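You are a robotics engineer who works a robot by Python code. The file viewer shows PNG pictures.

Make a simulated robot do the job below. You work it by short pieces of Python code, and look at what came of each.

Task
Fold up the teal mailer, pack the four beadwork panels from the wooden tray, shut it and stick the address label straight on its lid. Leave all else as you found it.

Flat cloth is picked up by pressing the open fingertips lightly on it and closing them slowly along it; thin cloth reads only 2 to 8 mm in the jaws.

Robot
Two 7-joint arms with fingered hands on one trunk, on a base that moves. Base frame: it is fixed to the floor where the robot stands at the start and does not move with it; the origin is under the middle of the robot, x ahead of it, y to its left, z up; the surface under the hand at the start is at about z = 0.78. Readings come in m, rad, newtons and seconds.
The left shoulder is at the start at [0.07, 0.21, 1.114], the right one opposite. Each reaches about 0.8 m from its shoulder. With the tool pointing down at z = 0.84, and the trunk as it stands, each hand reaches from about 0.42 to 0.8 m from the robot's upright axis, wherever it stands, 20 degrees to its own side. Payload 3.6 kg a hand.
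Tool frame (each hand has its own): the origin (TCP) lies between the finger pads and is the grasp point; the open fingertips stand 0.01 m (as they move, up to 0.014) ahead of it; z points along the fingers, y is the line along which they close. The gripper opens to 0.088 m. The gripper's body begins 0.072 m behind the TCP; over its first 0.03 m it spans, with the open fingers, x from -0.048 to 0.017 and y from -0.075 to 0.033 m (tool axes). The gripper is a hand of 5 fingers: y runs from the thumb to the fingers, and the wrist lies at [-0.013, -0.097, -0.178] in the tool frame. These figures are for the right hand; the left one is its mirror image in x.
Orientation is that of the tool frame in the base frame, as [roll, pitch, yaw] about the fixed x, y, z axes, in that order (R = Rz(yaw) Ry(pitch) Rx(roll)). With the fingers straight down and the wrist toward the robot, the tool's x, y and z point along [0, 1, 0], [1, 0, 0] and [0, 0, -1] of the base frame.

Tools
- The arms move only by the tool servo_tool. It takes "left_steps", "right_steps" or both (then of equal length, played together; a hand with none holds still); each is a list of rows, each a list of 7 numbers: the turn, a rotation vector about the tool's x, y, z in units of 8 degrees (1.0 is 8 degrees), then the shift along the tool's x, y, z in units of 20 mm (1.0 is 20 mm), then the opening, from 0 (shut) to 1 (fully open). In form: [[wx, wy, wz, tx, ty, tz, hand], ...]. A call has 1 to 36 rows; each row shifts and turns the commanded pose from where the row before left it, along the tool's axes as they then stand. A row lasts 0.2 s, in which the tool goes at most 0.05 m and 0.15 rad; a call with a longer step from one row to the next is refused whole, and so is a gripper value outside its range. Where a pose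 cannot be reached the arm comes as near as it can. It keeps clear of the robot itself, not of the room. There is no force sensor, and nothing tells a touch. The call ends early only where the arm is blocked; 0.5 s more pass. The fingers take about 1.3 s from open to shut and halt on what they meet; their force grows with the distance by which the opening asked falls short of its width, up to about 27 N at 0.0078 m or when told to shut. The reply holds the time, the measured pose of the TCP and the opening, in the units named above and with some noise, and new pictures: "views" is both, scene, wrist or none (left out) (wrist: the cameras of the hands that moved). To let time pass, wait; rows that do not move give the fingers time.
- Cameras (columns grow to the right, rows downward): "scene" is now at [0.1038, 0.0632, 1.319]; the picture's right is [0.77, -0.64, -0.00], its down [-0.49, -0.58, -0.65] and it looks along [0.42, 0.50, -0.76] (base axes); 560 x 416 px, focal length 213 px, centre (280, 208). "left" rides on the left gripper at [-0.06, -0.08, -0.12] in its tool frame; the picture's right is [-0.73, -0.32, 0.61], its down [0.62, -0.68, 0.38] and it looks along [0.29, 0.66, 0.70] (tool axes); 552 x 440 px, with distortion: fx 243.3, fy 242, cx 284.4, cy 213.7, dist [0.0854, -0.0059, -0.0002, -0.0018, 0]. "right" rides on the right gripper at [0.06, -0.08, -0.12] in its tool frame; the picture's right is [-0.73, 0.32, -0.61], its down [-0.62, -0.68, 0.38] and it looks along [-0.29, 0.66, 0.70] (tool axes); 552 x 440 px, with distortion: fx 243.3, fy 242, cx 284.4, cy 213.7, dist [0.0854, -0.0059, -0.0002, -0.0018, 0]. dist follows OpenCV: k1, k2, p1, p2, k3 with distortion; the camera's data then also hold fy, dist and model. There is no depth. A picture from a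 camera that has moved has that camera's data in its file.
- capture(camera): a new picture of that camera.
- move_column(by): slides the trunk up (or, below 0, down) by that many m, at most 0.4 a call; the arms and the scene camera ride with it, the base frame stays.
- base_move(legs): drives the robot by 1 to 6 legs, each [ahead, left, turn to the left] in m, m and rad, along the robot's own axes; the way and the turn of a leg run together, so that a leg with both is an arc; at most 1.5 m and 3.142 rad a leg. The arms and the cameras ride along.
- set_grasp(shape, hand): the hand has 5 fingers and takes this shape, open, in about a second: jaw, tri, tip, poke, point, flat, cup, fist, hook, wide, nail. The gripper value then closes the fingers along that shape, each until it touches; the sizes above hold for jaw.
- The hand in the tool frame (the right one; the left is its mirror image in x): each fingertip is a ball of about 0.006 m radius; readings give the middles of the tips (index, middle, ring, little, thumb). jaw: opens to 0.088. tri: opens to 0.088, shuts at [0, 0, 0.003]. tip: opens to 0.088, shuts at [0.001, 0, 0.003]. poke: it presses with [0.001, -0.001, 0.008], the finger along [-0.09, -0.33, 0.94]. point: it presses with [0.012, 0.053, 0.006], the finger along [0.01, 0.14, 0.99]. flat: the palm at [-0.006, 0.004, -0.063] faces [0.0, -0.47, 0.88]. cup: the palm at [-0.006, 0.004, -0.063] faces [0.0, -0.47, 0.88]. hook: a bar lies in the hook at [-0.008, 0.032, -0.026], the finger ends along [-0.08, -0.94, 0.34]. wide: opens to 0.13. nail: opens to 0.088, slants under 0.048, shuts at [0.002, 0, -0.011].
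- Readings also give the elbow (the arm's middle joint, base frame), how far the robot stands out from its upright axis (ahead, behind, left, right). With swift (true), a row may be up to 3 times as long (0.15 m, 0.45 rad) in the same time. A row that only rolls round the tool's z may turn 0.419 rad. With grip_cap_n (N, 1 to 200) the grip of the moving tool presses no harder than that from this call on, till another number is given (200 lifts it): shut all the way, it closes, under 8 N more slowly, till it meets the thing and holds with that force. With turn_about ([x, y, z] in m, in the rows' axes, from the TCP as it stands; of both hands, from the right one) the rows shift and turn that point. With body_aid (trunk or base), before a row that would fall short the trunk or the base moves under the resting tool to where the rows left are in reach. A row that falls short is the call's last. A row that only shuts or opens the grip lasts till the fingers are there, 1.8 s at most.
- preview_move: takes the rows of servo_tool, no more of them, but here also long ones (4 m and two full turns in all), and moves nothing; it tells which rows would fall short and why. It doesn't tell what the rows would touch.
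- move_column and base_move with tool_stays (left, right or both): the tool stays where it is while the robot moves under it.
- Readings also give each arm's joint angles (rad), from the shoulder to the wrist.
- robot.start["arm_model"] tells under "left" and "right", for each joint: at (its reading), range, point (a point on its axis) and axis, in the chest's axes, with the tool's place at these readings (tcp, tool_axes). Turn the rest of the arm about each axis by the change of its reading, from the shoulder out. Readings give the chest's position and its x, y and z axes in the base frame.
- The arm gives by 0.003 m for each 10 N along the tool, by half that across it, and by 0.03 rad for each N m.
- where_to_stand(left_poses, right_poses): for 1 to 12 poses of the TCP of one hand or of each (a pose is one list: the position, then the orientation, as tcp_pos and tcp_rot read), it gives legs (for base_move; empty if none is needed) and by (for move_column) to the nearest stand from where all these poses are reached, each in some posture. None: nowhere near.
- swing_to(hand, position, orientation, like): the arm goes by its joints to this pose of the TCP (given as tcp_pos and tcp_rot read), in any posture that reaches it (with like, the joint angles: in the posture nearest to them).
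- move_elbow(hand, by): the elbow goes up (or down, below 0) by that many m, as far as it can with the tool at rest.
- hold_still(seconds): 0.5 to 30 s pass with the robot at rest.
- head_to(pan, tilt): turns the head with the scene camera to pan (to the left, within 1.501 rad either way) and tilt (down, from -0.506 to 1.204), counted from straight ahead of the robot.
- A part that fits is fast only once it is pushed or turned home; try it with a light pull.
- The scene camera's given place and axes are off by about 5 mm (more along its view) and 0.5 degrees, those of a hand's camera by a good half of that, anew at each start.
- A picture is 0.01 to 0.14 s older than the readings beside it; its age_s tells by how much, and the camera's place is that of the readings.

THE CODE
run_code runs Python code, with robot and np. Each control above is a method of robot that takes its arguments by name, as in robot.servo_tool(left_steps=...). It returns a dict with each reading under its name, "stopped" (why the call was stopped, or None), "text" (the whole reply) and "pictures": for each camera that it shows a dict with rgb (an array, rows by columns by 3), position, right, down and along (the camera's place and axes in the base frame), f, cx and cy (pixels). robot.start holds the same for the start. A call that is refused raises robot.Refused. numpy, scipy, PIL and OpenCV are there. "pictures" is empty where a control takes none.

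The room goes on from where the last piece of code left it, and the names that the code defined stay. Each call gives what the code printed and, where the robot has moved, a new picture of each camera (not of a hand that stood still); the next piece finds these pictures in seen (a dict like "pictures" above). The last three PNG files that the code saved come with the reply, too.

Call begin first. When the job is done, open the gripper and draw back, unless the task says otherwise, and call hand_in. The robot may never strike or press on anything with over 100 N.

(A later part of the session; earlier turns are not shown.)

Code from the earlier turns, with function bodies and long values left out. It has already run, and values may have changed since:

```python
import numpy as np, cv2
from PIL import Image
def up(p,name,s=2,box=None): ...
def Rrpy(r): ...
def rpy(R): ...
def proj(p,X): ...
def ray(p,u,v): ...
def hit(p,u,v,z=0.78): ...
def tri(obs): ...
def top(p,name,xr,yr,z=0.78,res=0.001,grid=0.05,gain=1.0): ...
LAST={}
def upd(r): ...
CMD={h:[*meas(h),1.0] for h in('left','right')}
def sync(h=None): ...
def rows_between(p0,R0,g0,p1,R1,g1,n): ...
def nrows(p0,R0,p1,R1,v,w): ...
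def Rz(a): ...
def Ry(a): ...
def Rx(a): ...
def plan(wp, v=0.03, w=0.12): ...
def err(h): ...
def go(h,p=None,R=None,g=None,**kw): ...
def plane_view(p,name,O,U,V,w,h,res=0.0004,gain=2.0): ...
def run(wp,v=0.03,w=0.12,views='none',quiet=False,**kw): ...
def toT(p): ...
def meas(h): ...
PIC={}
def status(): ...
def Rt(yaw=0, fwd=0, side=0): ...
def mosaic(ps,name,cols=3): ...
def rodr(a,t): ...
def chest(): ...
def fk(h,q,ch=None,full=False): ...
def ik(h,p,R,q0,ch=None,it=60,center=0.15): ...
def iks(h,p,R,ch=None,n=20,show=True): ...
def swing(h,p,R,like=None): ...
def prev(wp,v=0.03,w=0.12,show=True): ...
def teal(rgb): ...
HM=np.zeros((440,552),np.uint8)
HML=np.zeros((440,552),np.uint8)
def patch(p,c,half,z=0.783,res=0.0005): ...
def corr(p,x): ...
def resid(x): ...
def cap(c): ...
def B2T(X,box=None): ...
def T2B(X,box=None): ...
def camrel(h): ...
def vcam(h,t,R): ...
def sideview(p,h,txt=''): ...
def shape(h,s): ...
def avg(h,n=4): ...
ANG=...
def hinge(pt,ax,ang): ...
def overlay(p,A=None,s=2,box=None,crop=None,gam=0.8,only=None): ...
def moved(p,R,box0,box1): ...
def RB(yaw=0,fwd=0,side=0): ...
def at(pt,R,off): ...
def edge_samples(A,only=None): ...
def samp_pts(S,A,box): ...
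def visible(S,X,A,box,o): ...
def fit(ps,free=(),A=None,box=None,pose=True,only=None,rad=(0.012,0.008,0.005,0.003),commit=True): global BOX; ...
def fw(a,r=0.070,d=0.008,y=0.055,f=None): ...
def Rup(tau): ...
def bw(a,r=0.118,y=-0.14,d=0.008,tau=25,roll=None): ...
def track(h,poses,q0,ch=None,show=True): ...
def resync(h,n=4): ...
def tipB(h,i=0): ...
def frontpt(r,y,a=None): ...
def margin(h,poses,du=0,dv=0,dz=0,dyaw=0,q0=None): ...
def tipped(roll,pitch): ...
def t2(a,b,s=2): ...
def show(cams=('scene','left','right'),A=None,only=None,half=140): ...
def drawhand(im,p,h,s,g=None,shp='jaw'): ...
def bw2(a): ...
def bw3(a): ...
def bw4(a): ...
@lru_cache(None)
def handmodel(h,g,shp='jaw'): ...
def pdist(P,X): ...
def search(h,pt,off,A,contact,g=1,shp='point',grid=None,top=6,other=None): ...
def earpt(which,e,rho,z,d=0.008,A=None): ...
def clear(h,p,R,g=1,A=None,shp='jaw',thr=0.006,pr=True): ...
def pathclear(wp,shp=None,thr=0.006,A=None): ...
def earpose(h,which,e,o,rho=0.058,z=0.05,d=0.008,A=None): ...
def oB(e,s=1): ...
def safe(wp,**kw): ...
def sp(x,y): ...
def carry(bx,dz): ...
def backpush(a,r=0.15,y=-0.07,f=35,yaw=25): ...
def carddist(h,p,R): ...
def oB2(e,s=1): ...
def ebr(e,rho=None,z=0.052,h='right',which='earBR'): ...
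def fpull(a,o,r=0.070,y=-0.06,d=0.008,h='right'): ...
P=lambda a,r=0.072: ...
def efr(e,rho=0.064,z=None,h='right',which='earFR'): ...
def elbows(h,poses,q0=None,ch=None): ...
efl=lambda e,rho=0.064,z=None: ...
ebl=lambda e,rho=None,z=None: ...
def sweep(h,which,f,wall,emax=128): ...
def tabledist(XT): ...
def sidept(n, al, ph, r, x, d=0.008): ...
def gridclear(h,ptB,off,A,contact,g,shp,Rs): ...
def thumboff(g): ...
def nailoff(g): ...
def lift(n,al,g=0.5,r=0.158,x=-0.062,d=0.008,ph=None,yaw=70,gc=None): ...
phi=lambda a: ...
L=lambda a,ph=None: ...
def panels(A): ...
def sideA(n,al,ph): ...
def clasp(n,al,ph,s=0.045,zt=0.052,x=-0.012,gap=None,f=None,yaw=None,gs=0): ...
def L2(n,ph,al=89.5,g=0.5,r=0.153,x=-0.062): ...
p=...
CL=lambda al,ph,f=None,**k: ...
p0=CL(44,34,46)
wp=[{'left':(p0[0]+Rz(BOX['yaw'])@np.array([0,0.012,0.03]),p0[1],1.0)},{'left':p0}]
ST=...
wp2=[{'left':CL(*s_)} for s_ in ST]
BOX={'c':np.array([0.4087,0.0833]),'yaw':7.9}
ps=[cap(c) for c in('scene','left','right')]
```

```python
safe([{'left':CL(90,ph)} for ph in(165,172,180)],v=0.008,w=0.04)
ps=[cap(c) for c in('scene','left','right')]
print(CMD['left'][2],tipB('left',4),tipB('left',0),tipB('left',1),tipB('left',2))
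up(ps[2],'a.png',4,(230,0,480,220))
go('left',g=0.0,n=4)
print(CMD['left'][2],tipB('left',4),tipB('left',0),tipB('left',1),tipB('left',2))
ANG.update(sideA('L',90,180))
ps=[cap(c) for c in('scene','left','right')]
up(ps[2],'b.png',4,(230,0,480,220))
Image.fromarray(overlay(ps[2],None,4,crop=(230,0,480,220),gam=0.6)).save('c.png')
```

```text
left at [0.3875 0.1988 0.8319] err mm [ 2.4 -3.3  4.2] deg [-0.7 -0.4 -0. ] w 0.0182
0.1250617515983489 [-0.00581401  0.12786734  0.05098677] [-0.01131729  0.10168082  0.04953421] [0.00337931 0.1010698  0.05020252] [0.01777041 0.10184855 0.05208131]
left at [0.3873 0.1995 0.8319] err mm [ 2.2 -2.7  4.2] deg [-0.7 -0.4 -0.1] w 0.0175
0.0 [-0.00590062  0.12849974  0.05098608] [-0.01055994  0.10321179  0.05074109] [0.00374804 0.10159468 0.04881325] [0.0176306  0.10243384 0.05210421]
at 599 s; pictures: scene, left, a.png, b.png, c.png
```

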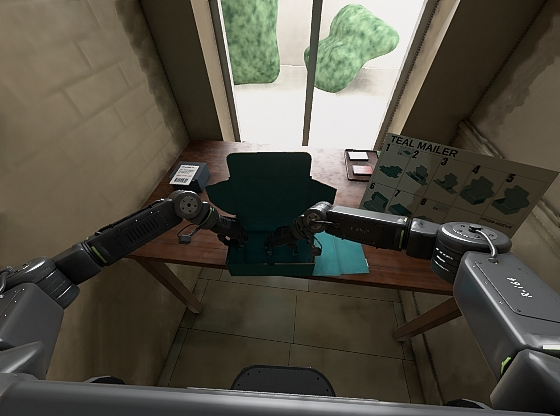

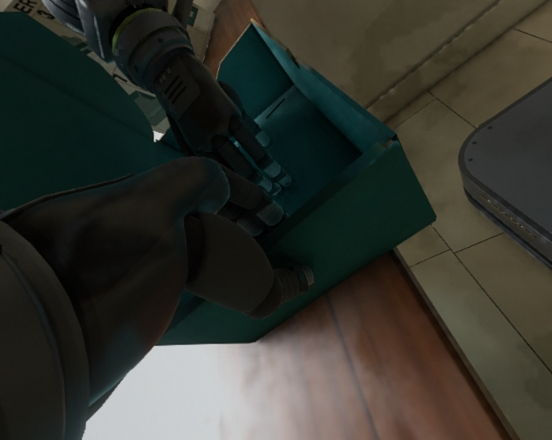

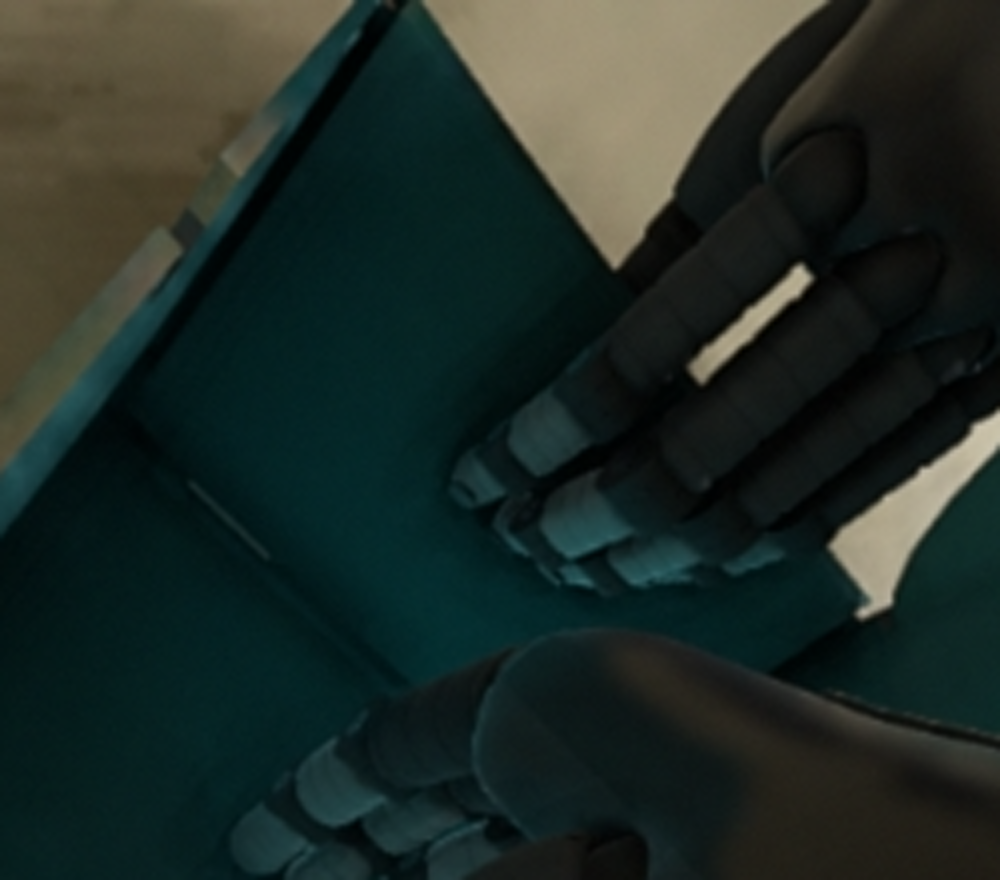

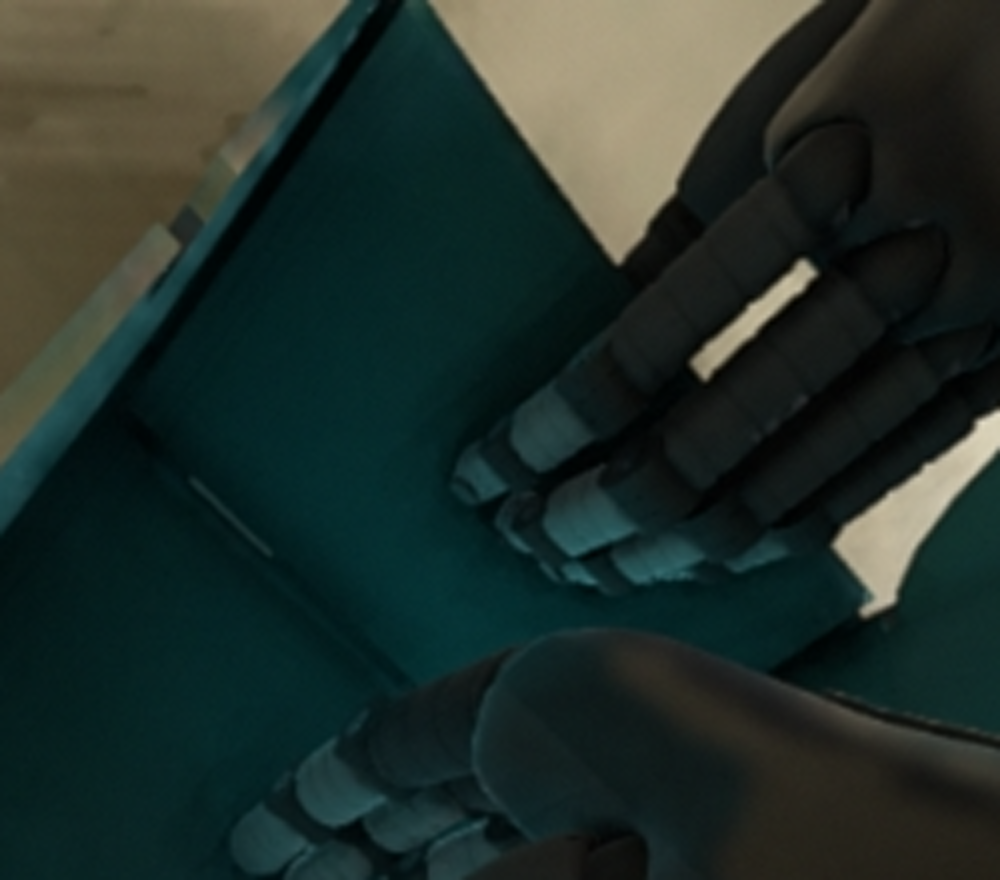

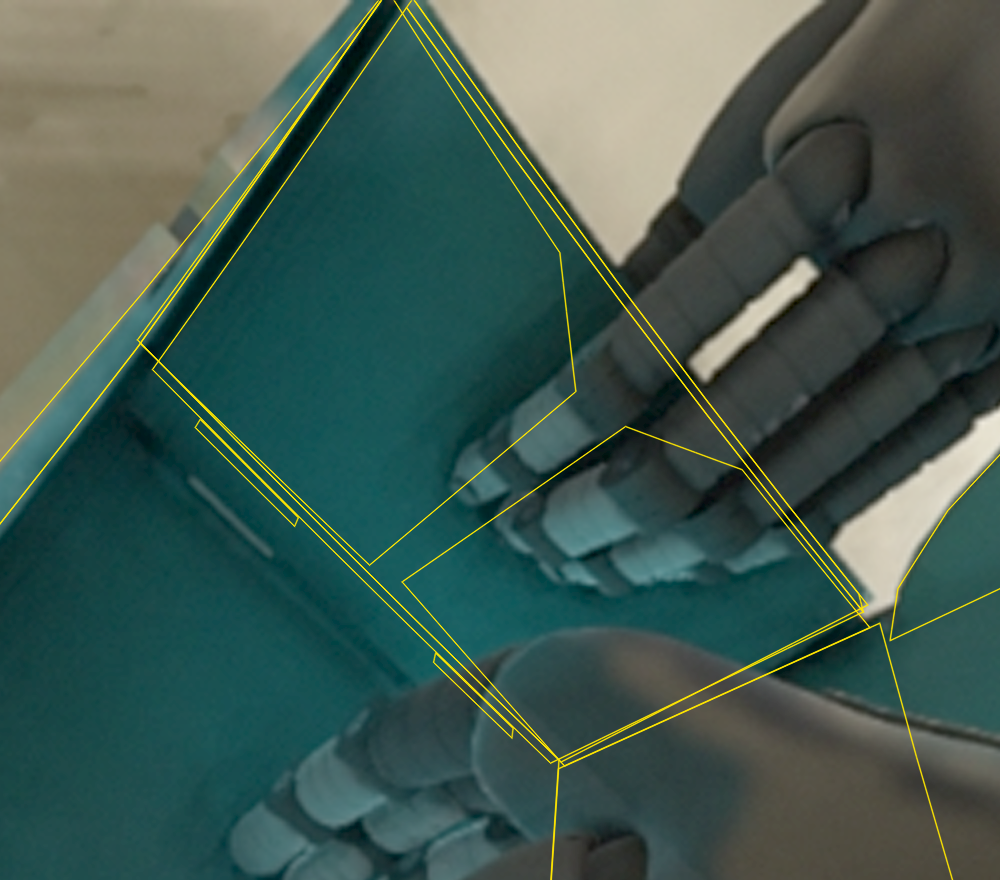

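```python
p,R,_=CMD['left']
pB=T2B(p);print(pB)
safe([{'left':(B2T(pB+[0,0,0.005]),RB(-90,4),0.0),'n':4},{'left':(B2T(pB+[0,0,0.0065]),RB(-90,10),0.0),'n':5}])
print(tipB('left',4),tipB('left',0),tipB('left',1),tipB('left',2))
ps=[cap(c) for c in('scene','left','right')]
up(ps[2],'b.png',4,(230,0,480,220))
Image.fromarray(overlay(ps[2],None,4,crop=(230,0,480,220),gam=0.6)).save('c.png')
Image.fromarray(overlay(ps[1],None,2,gam=0.6,only=['base'])).save('a.png')
```

```text
[-0.007       0.12095653  0.04774953]
left at [0.3869 0.2021 0.8334] err mm [ 1.8 -0.1 -0.8] deg [ 0.2 -0.1 -0.5] w 0.0164
[-0.0064738   0.13006323  0.05095286] [-0.01088242  0.10557963  0.05235192] [0.00360207 0.10388531 0.05326239] [0.01790763 0.10518131 0.05619178]
at 602 s; pictures: scene, left, b.png, c.png, a.png
```

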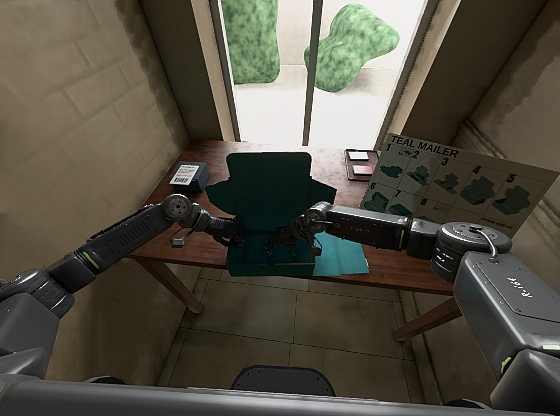

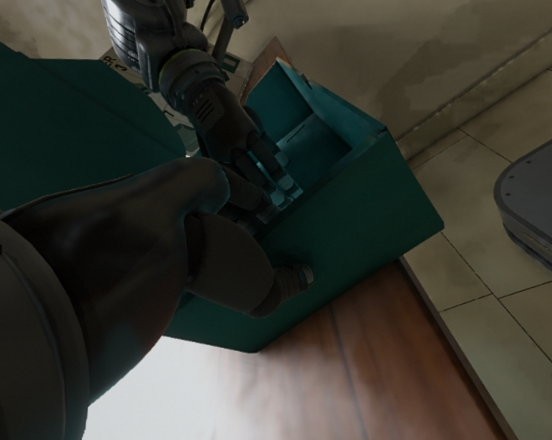

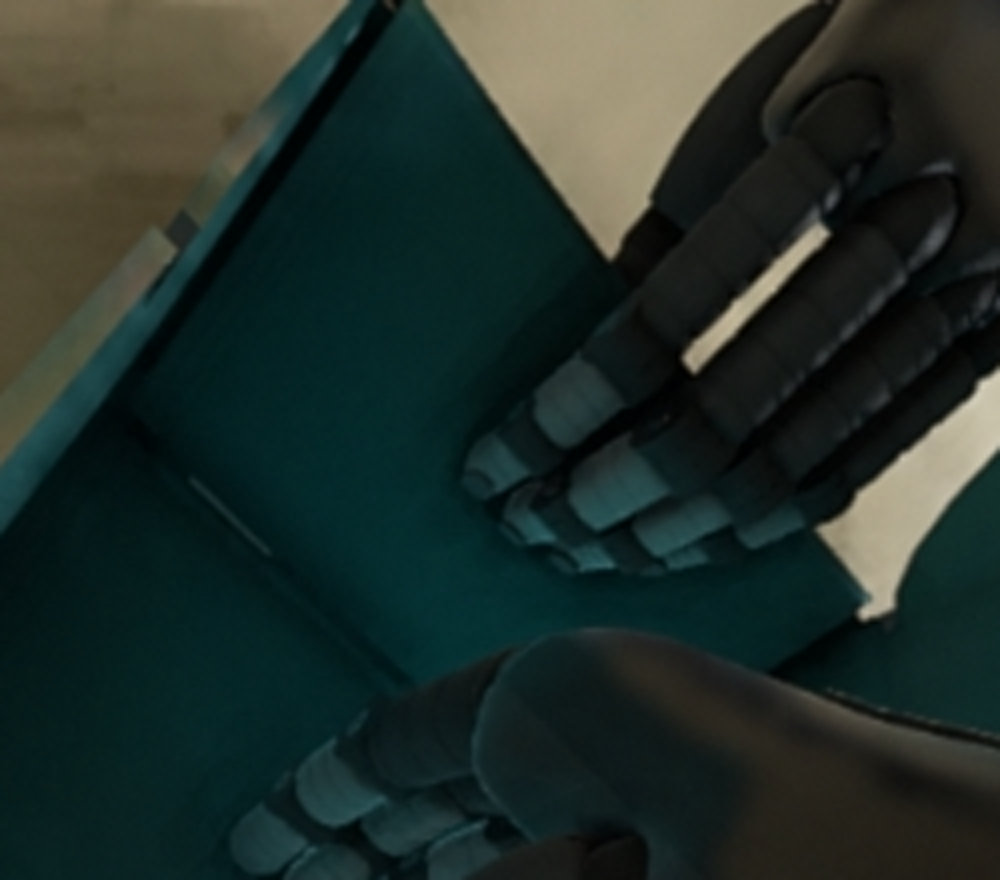

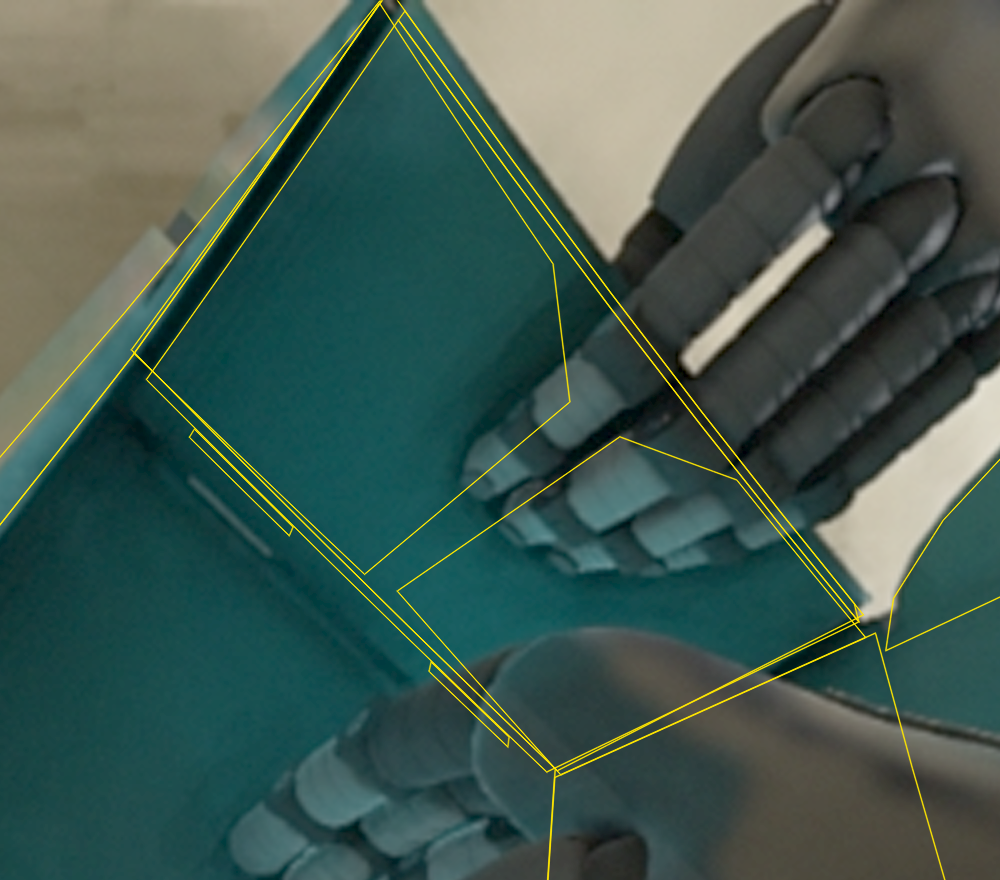

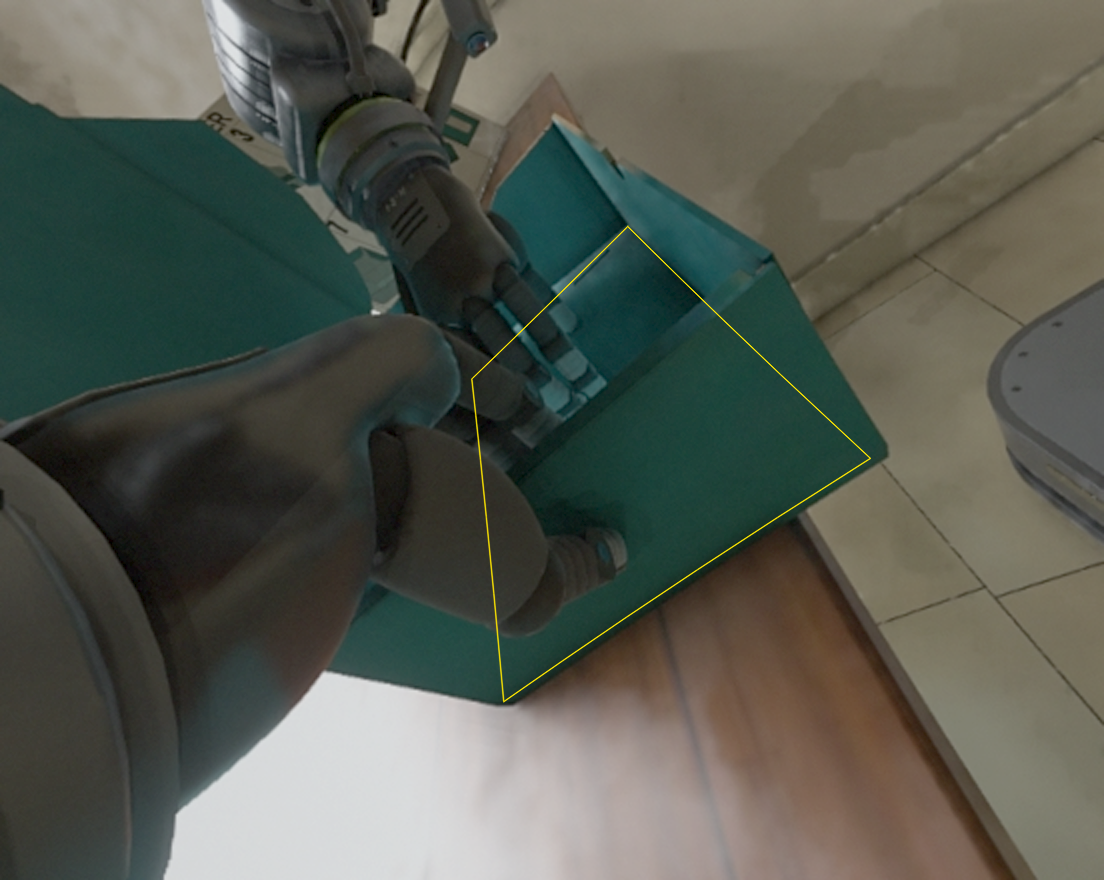

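```python
p,R,_=CMD['left'];toff=np.array([0,-0.012,0.002]);pv=p+R@toff
def rep(h): print('w',LAST[h+'_gripper_width'],*[np.round(tipB(h,i),4) for i in(4,0,1,2)])
for f in(18,26):
    R2=RB(-90,f);safe([{'left':(at(pv+[0,0,(f-10)*0.0001],R2,toff),R2,0.0),'n':5}]);rep('left')
ps=[cap(c) for c in('scene','left','right')]
up(ps[2],'b.png',4,(230,0,480,220))
Image.fromarray(overlay(ps[2],None,4,crop=(230,0,480,220),gam=0.6)).save('c.png')
```

```text
left at [0.3859 0.2032 0.8329] err mm [ 0.8  0.4 -3.7] deg [ 0.4  0.2 -0. ] w 0.0143
w 0.0143 [-0.0065  0.1302  0.0492] [-0.0106  0.1087  0.0533] [0.0032 0.1079 0.0541] [0.0173 0.1088 0.0573]
left at [0.3854 0.2043 0.836 ] err mm [ 0.5  0.7 -2.9] deg [ 0.7  0.3 -0.3] w 0.0136
w 0.0136 [-0.0071  0.1301  0.0516] [-0.0116  0.1122  0.059 ] [0.0034 0.1112 0.0586] [0.0165 0.1109 0.0617]
at 605 s; pictures: scene, left, b.png, c.png
```

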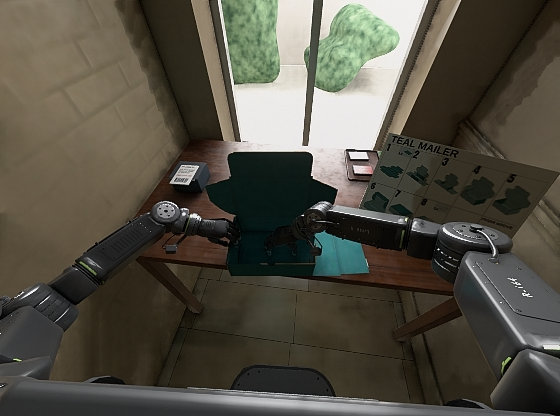

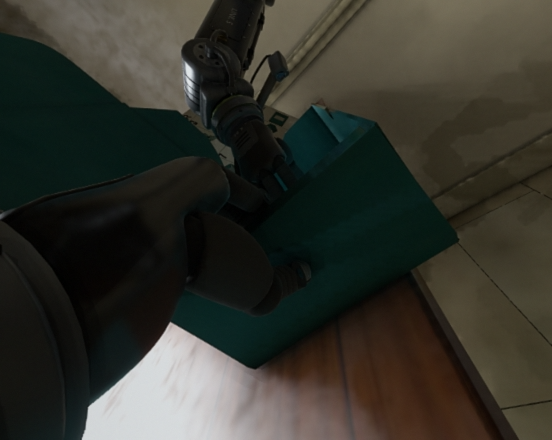

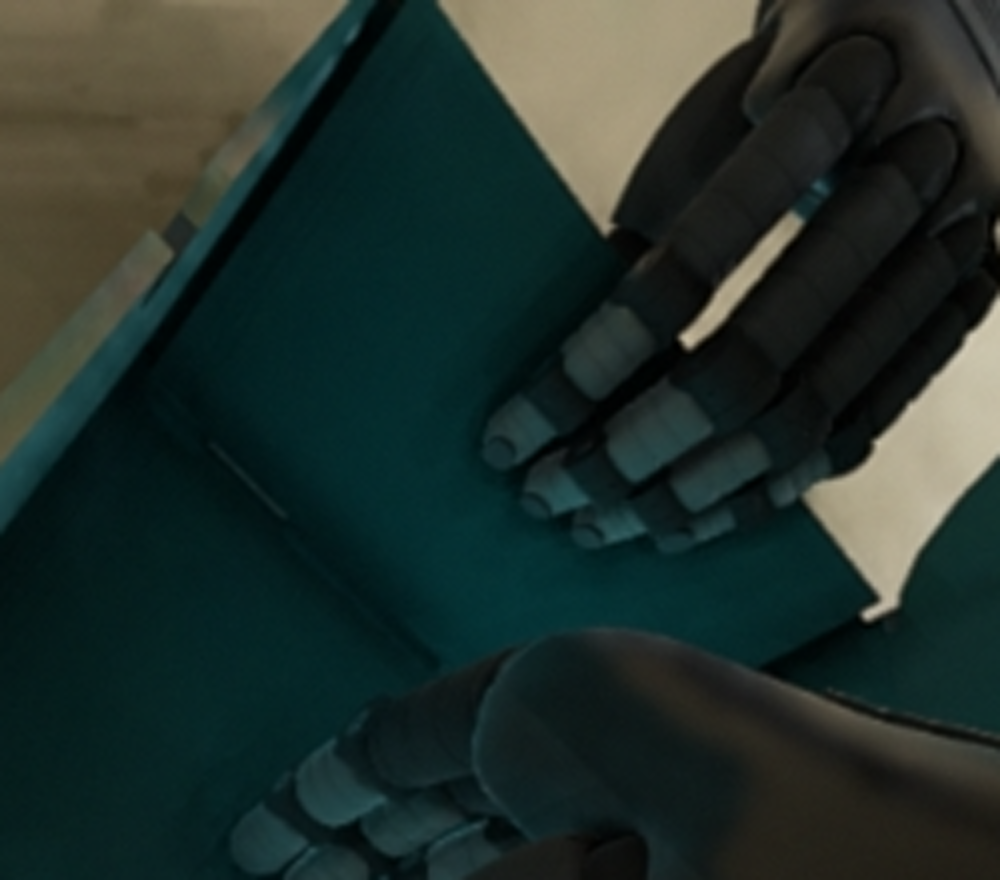

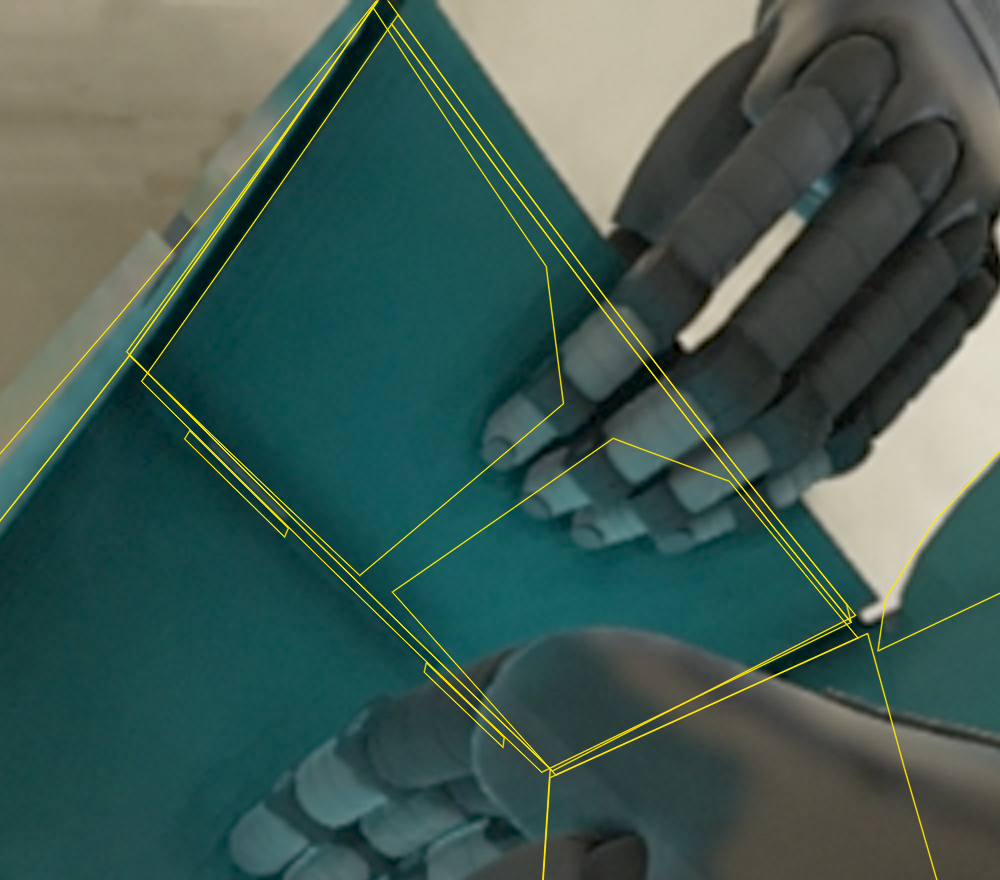

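```python
for f,dz in((16,-0.001),(6,-0.003),(-3,-0.004)):
    R2=RB(-90,f);safe([{'left':(at(pv+[0,0,dz],R2,toff),R2,0.0),'n':4}]);rep('left')
ps=[cap(c) for c in('scene','left','right')]
up(ps[2],'b.png',4,(230,0,480,220))
Image.fromarray(overlay(ps[2],None,4,crop=(230,0,480,220),gam=0.6)).save('c.png')
```

```text
left at [0.3861 0.2044 0.8325] err mm [ 1.   1.8 -1.9] deg [-0.1 -0.1 -0.2] w 0.011
w 0.011 [-0.0054  0.1304  0.0494] [-0.0091  0.1117  0.0533] [0.0038 0.1128 0.0525] [0.0169 0.1121 0.0569]
left at [0.3861 0.2032 0.8339] err mm [0.9 1.3 3.5] deg [-0.3 -0.7 -0.3] w 0.0107
w 0.0107 [-0.0056  0.1297  0.0521] [-0.0093  0.1124  0.0525] [0.0027 0.1123 0.0533] [0.0174 0.1108 0.0558]
left at [0.3864 0.2029 0.8316] err mm [1.2 1.4 4. ] deg [-0.1 -0.7  0.3] w 0.0104
w 0.0104 [-0.0055  0.1304  0.0501] [-0.0087  0.113   0.0494] [0.0031 0.1123 0.0494] [0.0176 0.1121 0.0529]
at 608 s; pictures: scene, left, b.png, c.png
```

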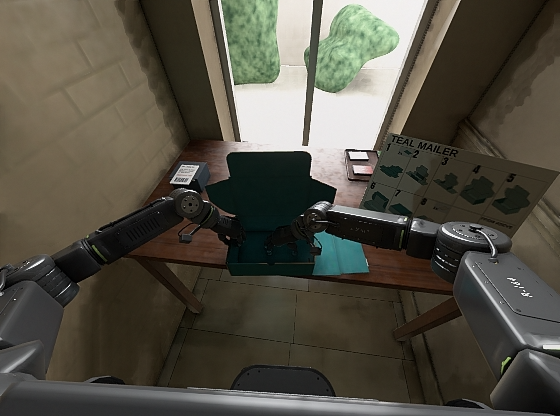

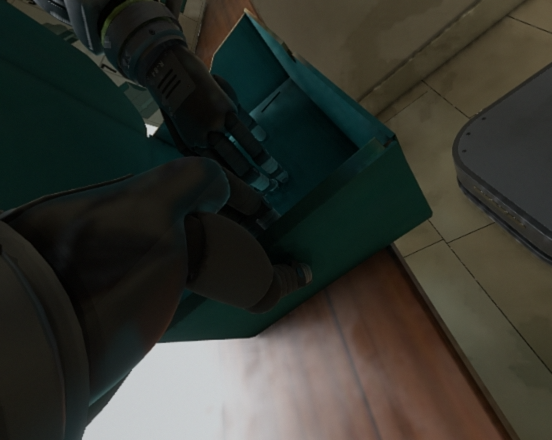

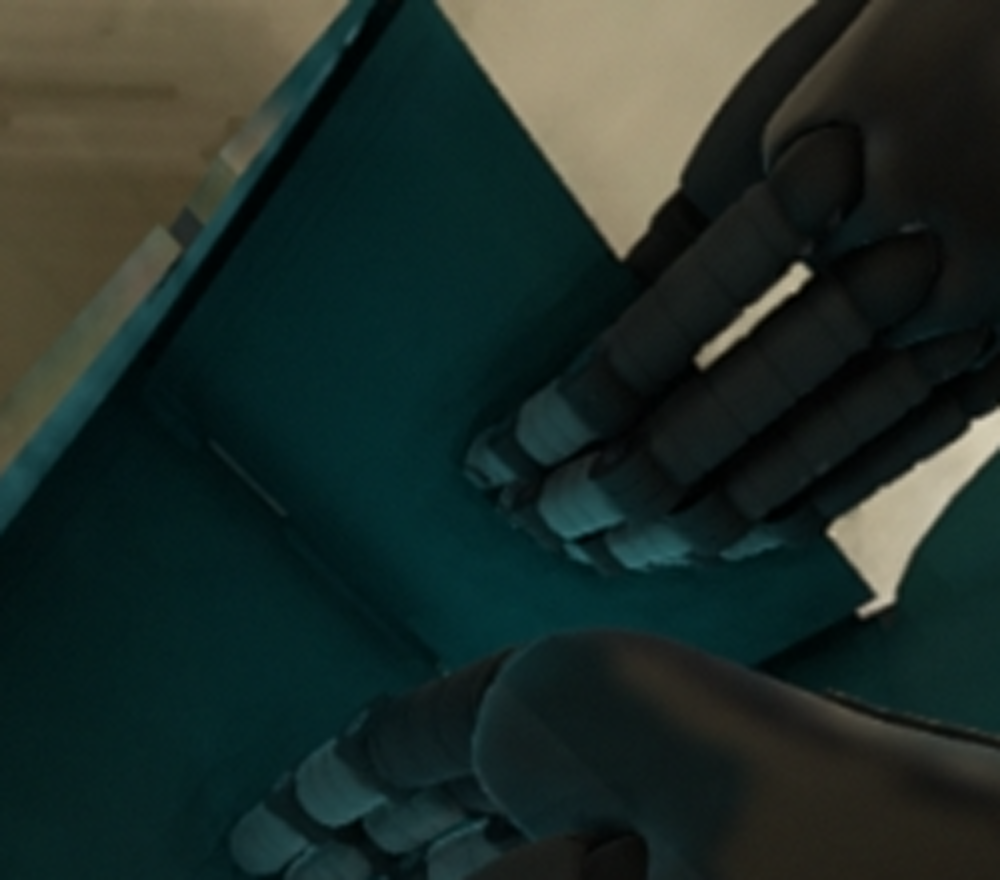

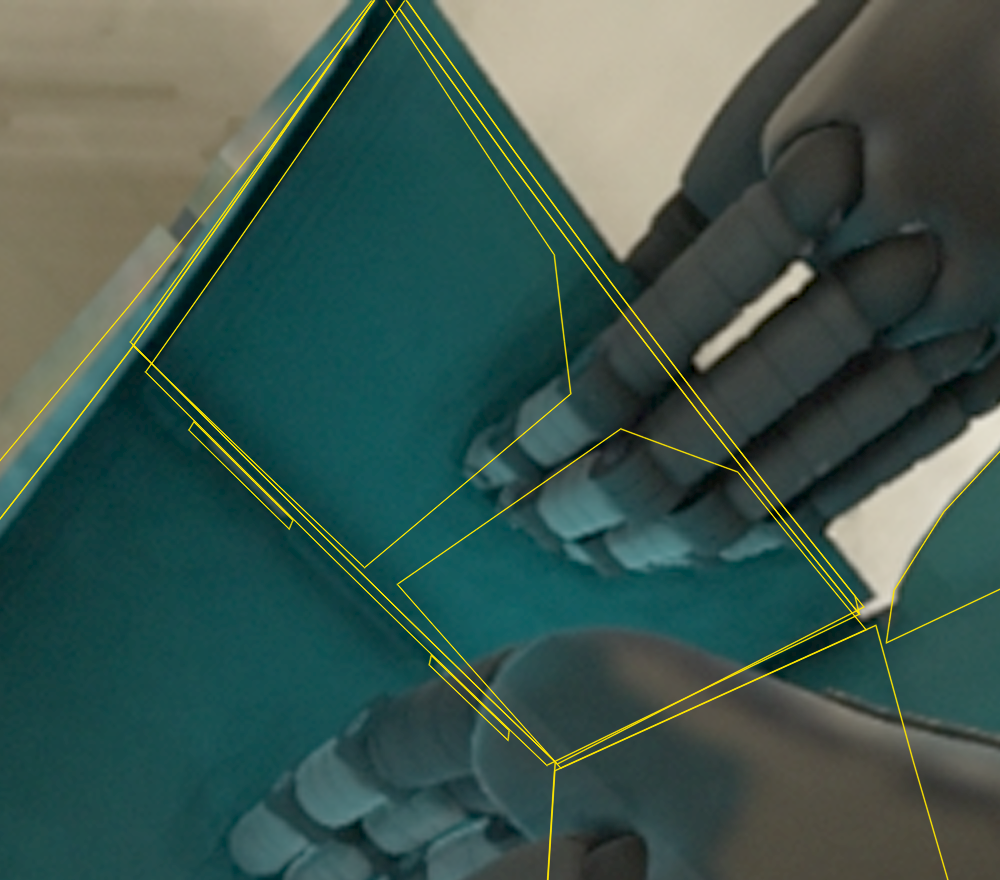

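```python
R2=RB(-90,0);safe([{'left':(at(pv+[0,0,-0.002],R2,toff),R2,0.0),'n':3}])
ims=[cap('right')]
for g in(0.12,0.2,0.32):
    go('left',g=g,n=4);rep('left');ims.append(cap('right'))
def crops(ims,box,name,s=3,cols=2,gam=0.6):
    T_=[np.array(Image.fromarray((255*(p['rgb']/255.)**gam).astype('uint8')).crop(box).resize(((box[2]-box[0])*s,(box[3]-box[1])*s),Image.BICUBIC)) for p in ims]
    while len(T_)%cols: T_.append(T_[0]*0)
    Image.fromarray(np.vstack([np.hstack(T_[i:i+cols]) for i in range(0,len(T_),cols)])).save(name)
crops(ims,(250,0,460,190),'a.png')
```

```text
left at [0.3861 0.203  0.8319] err mm [0.9 1.4 1.7] deg [-0.1 -0.4 -0.1] w 0.0102
left at [0.3868 0.2023 0.8318] err mm [1.6 0.7 1.6] deg [-0.1 -0.4 -0. ] w 0.0132
w 0.0132 [-0.0051  0.1319  0.0498] [-0.0091  0.1103  0.05  ] [0.0037 0.1099 0.0491] [0.0171 0.1102 0.0525]
left at [0.386  0.2037 0.83  ] err mm [ 0.8  2.1 -0.2] deg [-0.1 -0.2 -0.1] w 0.0171
w 0.0171 [-0.0055  0.1355  0.0485] [-0.0104  0.1096  0.0476] [0.0038 0.1093 0.0464] [0.016  0.1093 0.0516]
left at [0.386  0.2036 0.83  ] err mm [ 0.8  2.  -0.2] deg [-0.1 -0.2 -0.1] w 0.0289
w 0.0289 [-0.0047  0.1422  0.0481] [-0.0111  0.1028  0.0469] [0.0033 0.1026 0.0477] [0.0176 0.102  0.0504]
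at 613 s; pictures: scene, left, a.png
```

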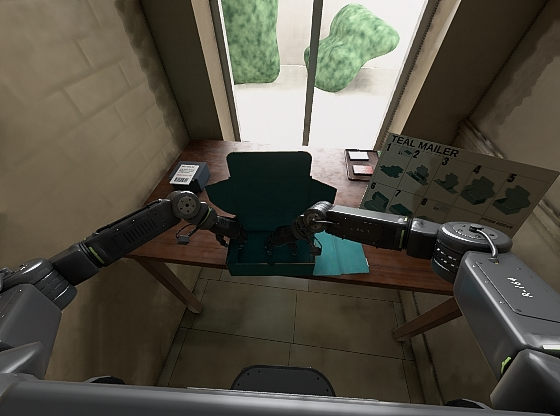

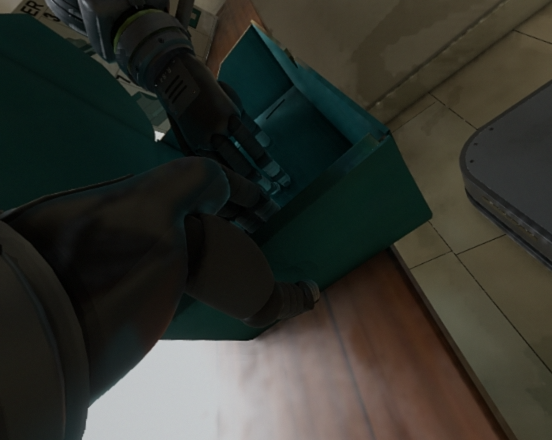

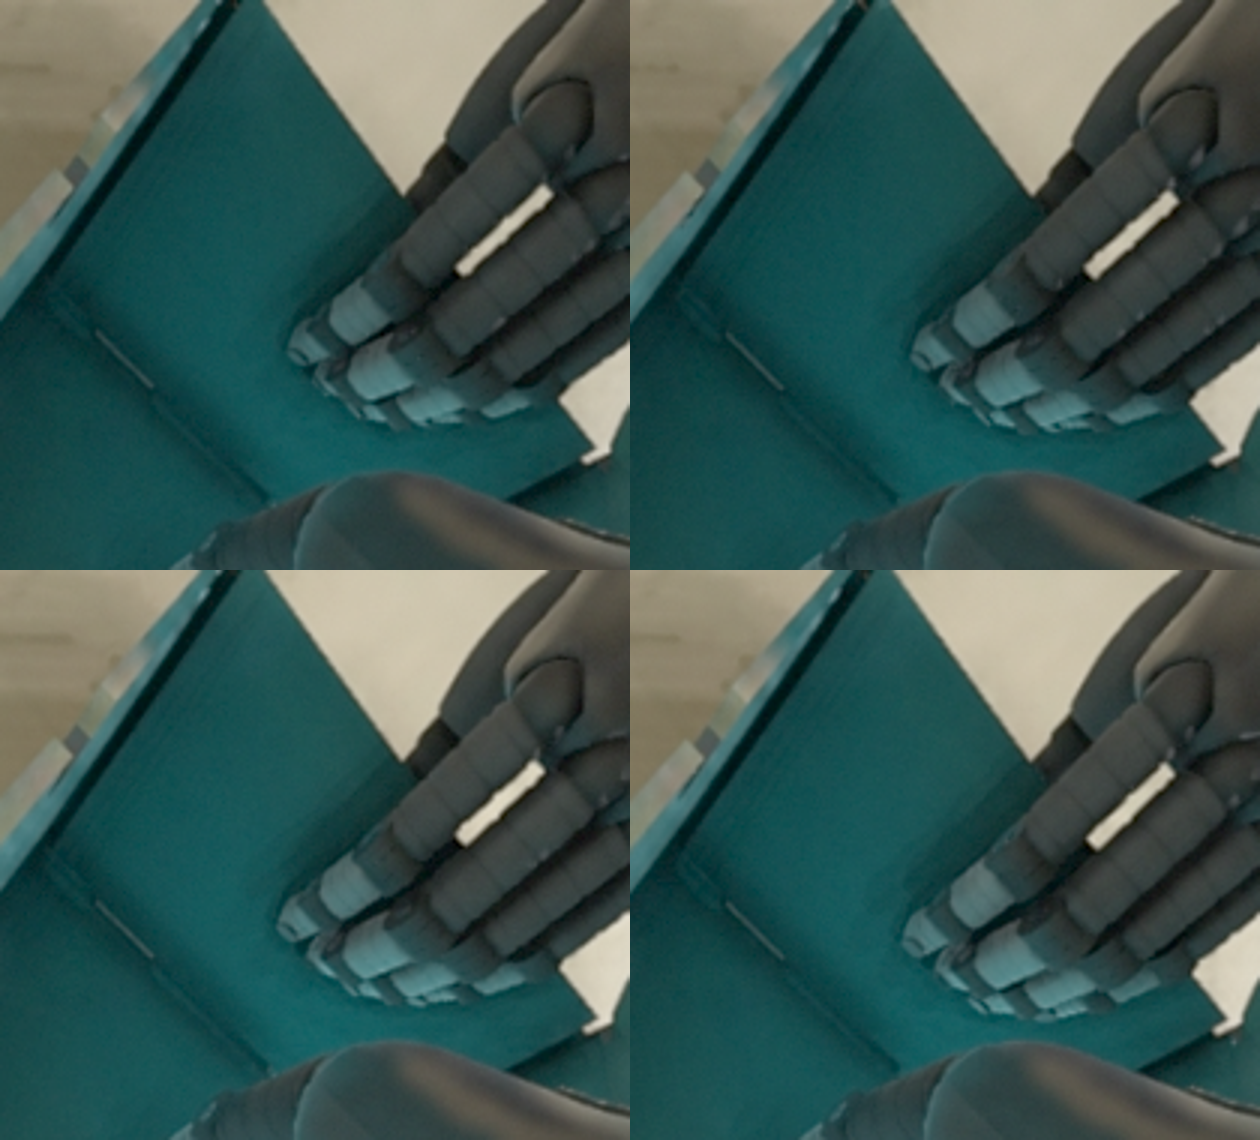

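```python
p,R,_=CMD['left']
safe([{'left':(None,None,0.5),'n':2},{'left':(p+[0,0,0.075],None,None)}])
def viewscore(h,p,R,pts):
    c=vcam(h,p,R);uv=proj(c,np.array(pts));Mk=HM if h=='right' else HML
    ok=[(0<u<552 and 0<v<440 and Mk[int(v),int(u)]==0) for u,v in uv]
    return ok,np.round(uv).astype(int).tolist(),np.round(T2B(c['position'] if 'position' in c else c['pos']),3)
tabs=[B2T([x,0.117,0.003]) for x in(-0.06,-0.028,0.028,0.06)]
for pb,o in[((0.0,0.12,0.11),(0,-20,0)),((0.0,0.13,0.10),(0,-25,0)),((0.0,0.14,0.10),(10,-20,10)),((-0.02,0.14,0.10),(-10,-25,10)),((-0.01,0.13,0.10),(-20,-25,10))]:
    p,R=B2T(pb),RB(*o);print(pb,o,viewscore('left',p,R,tabs),margin('left',[(p,R)])[0],end='');clear('left',p,R,0.0,None,'jaw',0.015)
```

```text
left at [0.3863 0.2037 0.905 ] err mm [ 1.   2.1 -0.2] deg [-0.1 -0.3 -0.1] w 0.0434
(0.0, 0.12, 0.11) (0, -20, 0) ([np.True_, np.True_, np.True_, np.True_], [[385, 313], [361, 280], [326, 232], [310, 209]], array([-0.031,  0.062,  0.247])) [0.15]    {'little-dustL': 11, 'ring-dustL': 12, 'index-lid': 13, 'palm-dustL': 13, 'middle-dustL': 13, 'index-dustL': 13, 'palm-lid': 14, 'middle-sideL': 14, 'middle-stripL': 14, 'index-stripL': 14, 'index-inL': 14}
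(0.0, 0.13, 0.1) (0, -25, 0) ([np.True_, np.True_, np.True_, np.True_], [[387, 299], [362, 267], [325, 219], [307, 195]], array([-0.019,  0.072,  0.24 ])) [0.16]    {'index-sideL': 4, 'index-stripL': 4, 'index-inL': 6, 'little-dustL': 7, 'ring-dustL': 8, 'palm-dustL': 8, 'middle-dustL': 9, 'index-dustL': 9, 'thumb-sideL': 9, 'thumb-stripL': 9, 'middle-sideL': 10, 'middle-stripL': 10, 'index-lid': 13, 'thumb-inL': 13, 'palm-lid': 14}
(0.0, 0.14, 0.1) (10, -20, 10) ([np.True_, np.True_, np.True_, np.True_], [[413, 304], [391, 266], [358, 209], [342, 180]], array([-0.016,  0.055,  0.225])) [0.14]    {'index-sideL': 9, 'index-stripL': 9, 'index-dustL': 11, 'palm-dustL': 12, 'thumb-sideL': 13, 'thumb-stripL': 13, 'middle-dustL': 14, 'index-inL': 15}
(-0.02, 0.14, 0.1) (-10, -25, 10) ([np.True_, np.True_, np.True_, np.True_], [[400, 254], [369, 228], [324, 189], [302, 170]], array([-0.053,  0.063,  0.227])) [0.14]    {'index-sideL': 7, 'index-stripL': 7, 'index-inL': 13}
(-0.01, 0.13, 0.1) (-20, -25, 10) ([np.True_, np.True_, np.True_, np.True_], [[406, 262], [371, 239], [320, 208], [296, 192]], array([-0.056,  0.06 ,  0.227])) [0.14]    {'index-sideL': 3, 'index-stripL': 3, 'index-inL': 5, 'thumb-sideL': 10, 'middle-sideL': 10, 'thumb-stripL': 10, 'middle-stripL': 10, 'little-dustL': 11, 'palm-dustL': 14, 'thumb-inL': 14}
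at 615 s; pictures: scene, left
```

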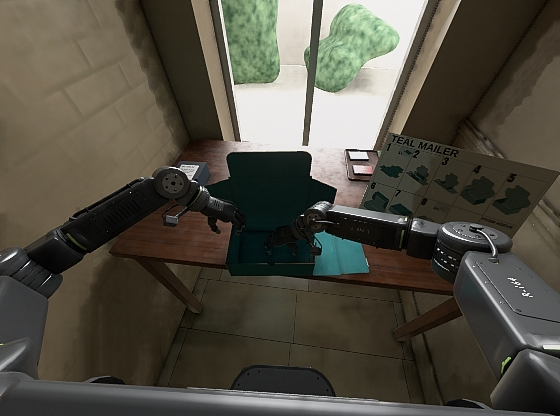

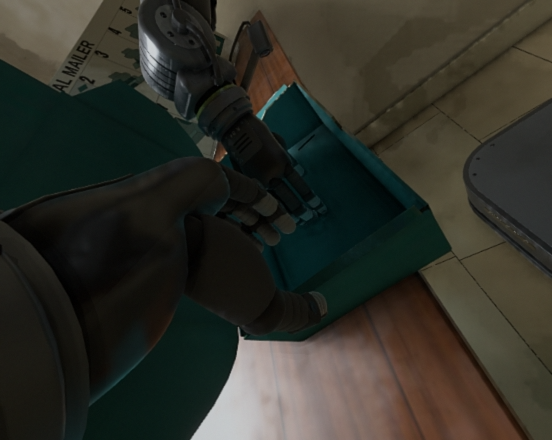

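```python
safe([{'left':(B2T([-0.025,0.14,0.115]),RB(-15,-22,10),0.0)}],w=0.14)
def avgcap(c,n=4):
    P_=[cap(c) for i in range(n)];p=dict(P_[-1]);p['rgb']=np.mean([q['rgb'] for q in P_],0);return p
pl=avgcap('left')
crops([pl],(270,130,470,330),'a.png',s=5,cols=1,gam=0.5)
Image.fromarray(overlay(PIC['left'],None,5,crop=(270,130,470,330),gam=0.5)).save('b.png')
```

```text
left at [0.366  0.2201 0.8954] err mm [1.3 1.5 0.4] deg [-0.3 -0.   0.3] w 0.0001
at 617 s; pictures: scene, left, a.png, b.png
```

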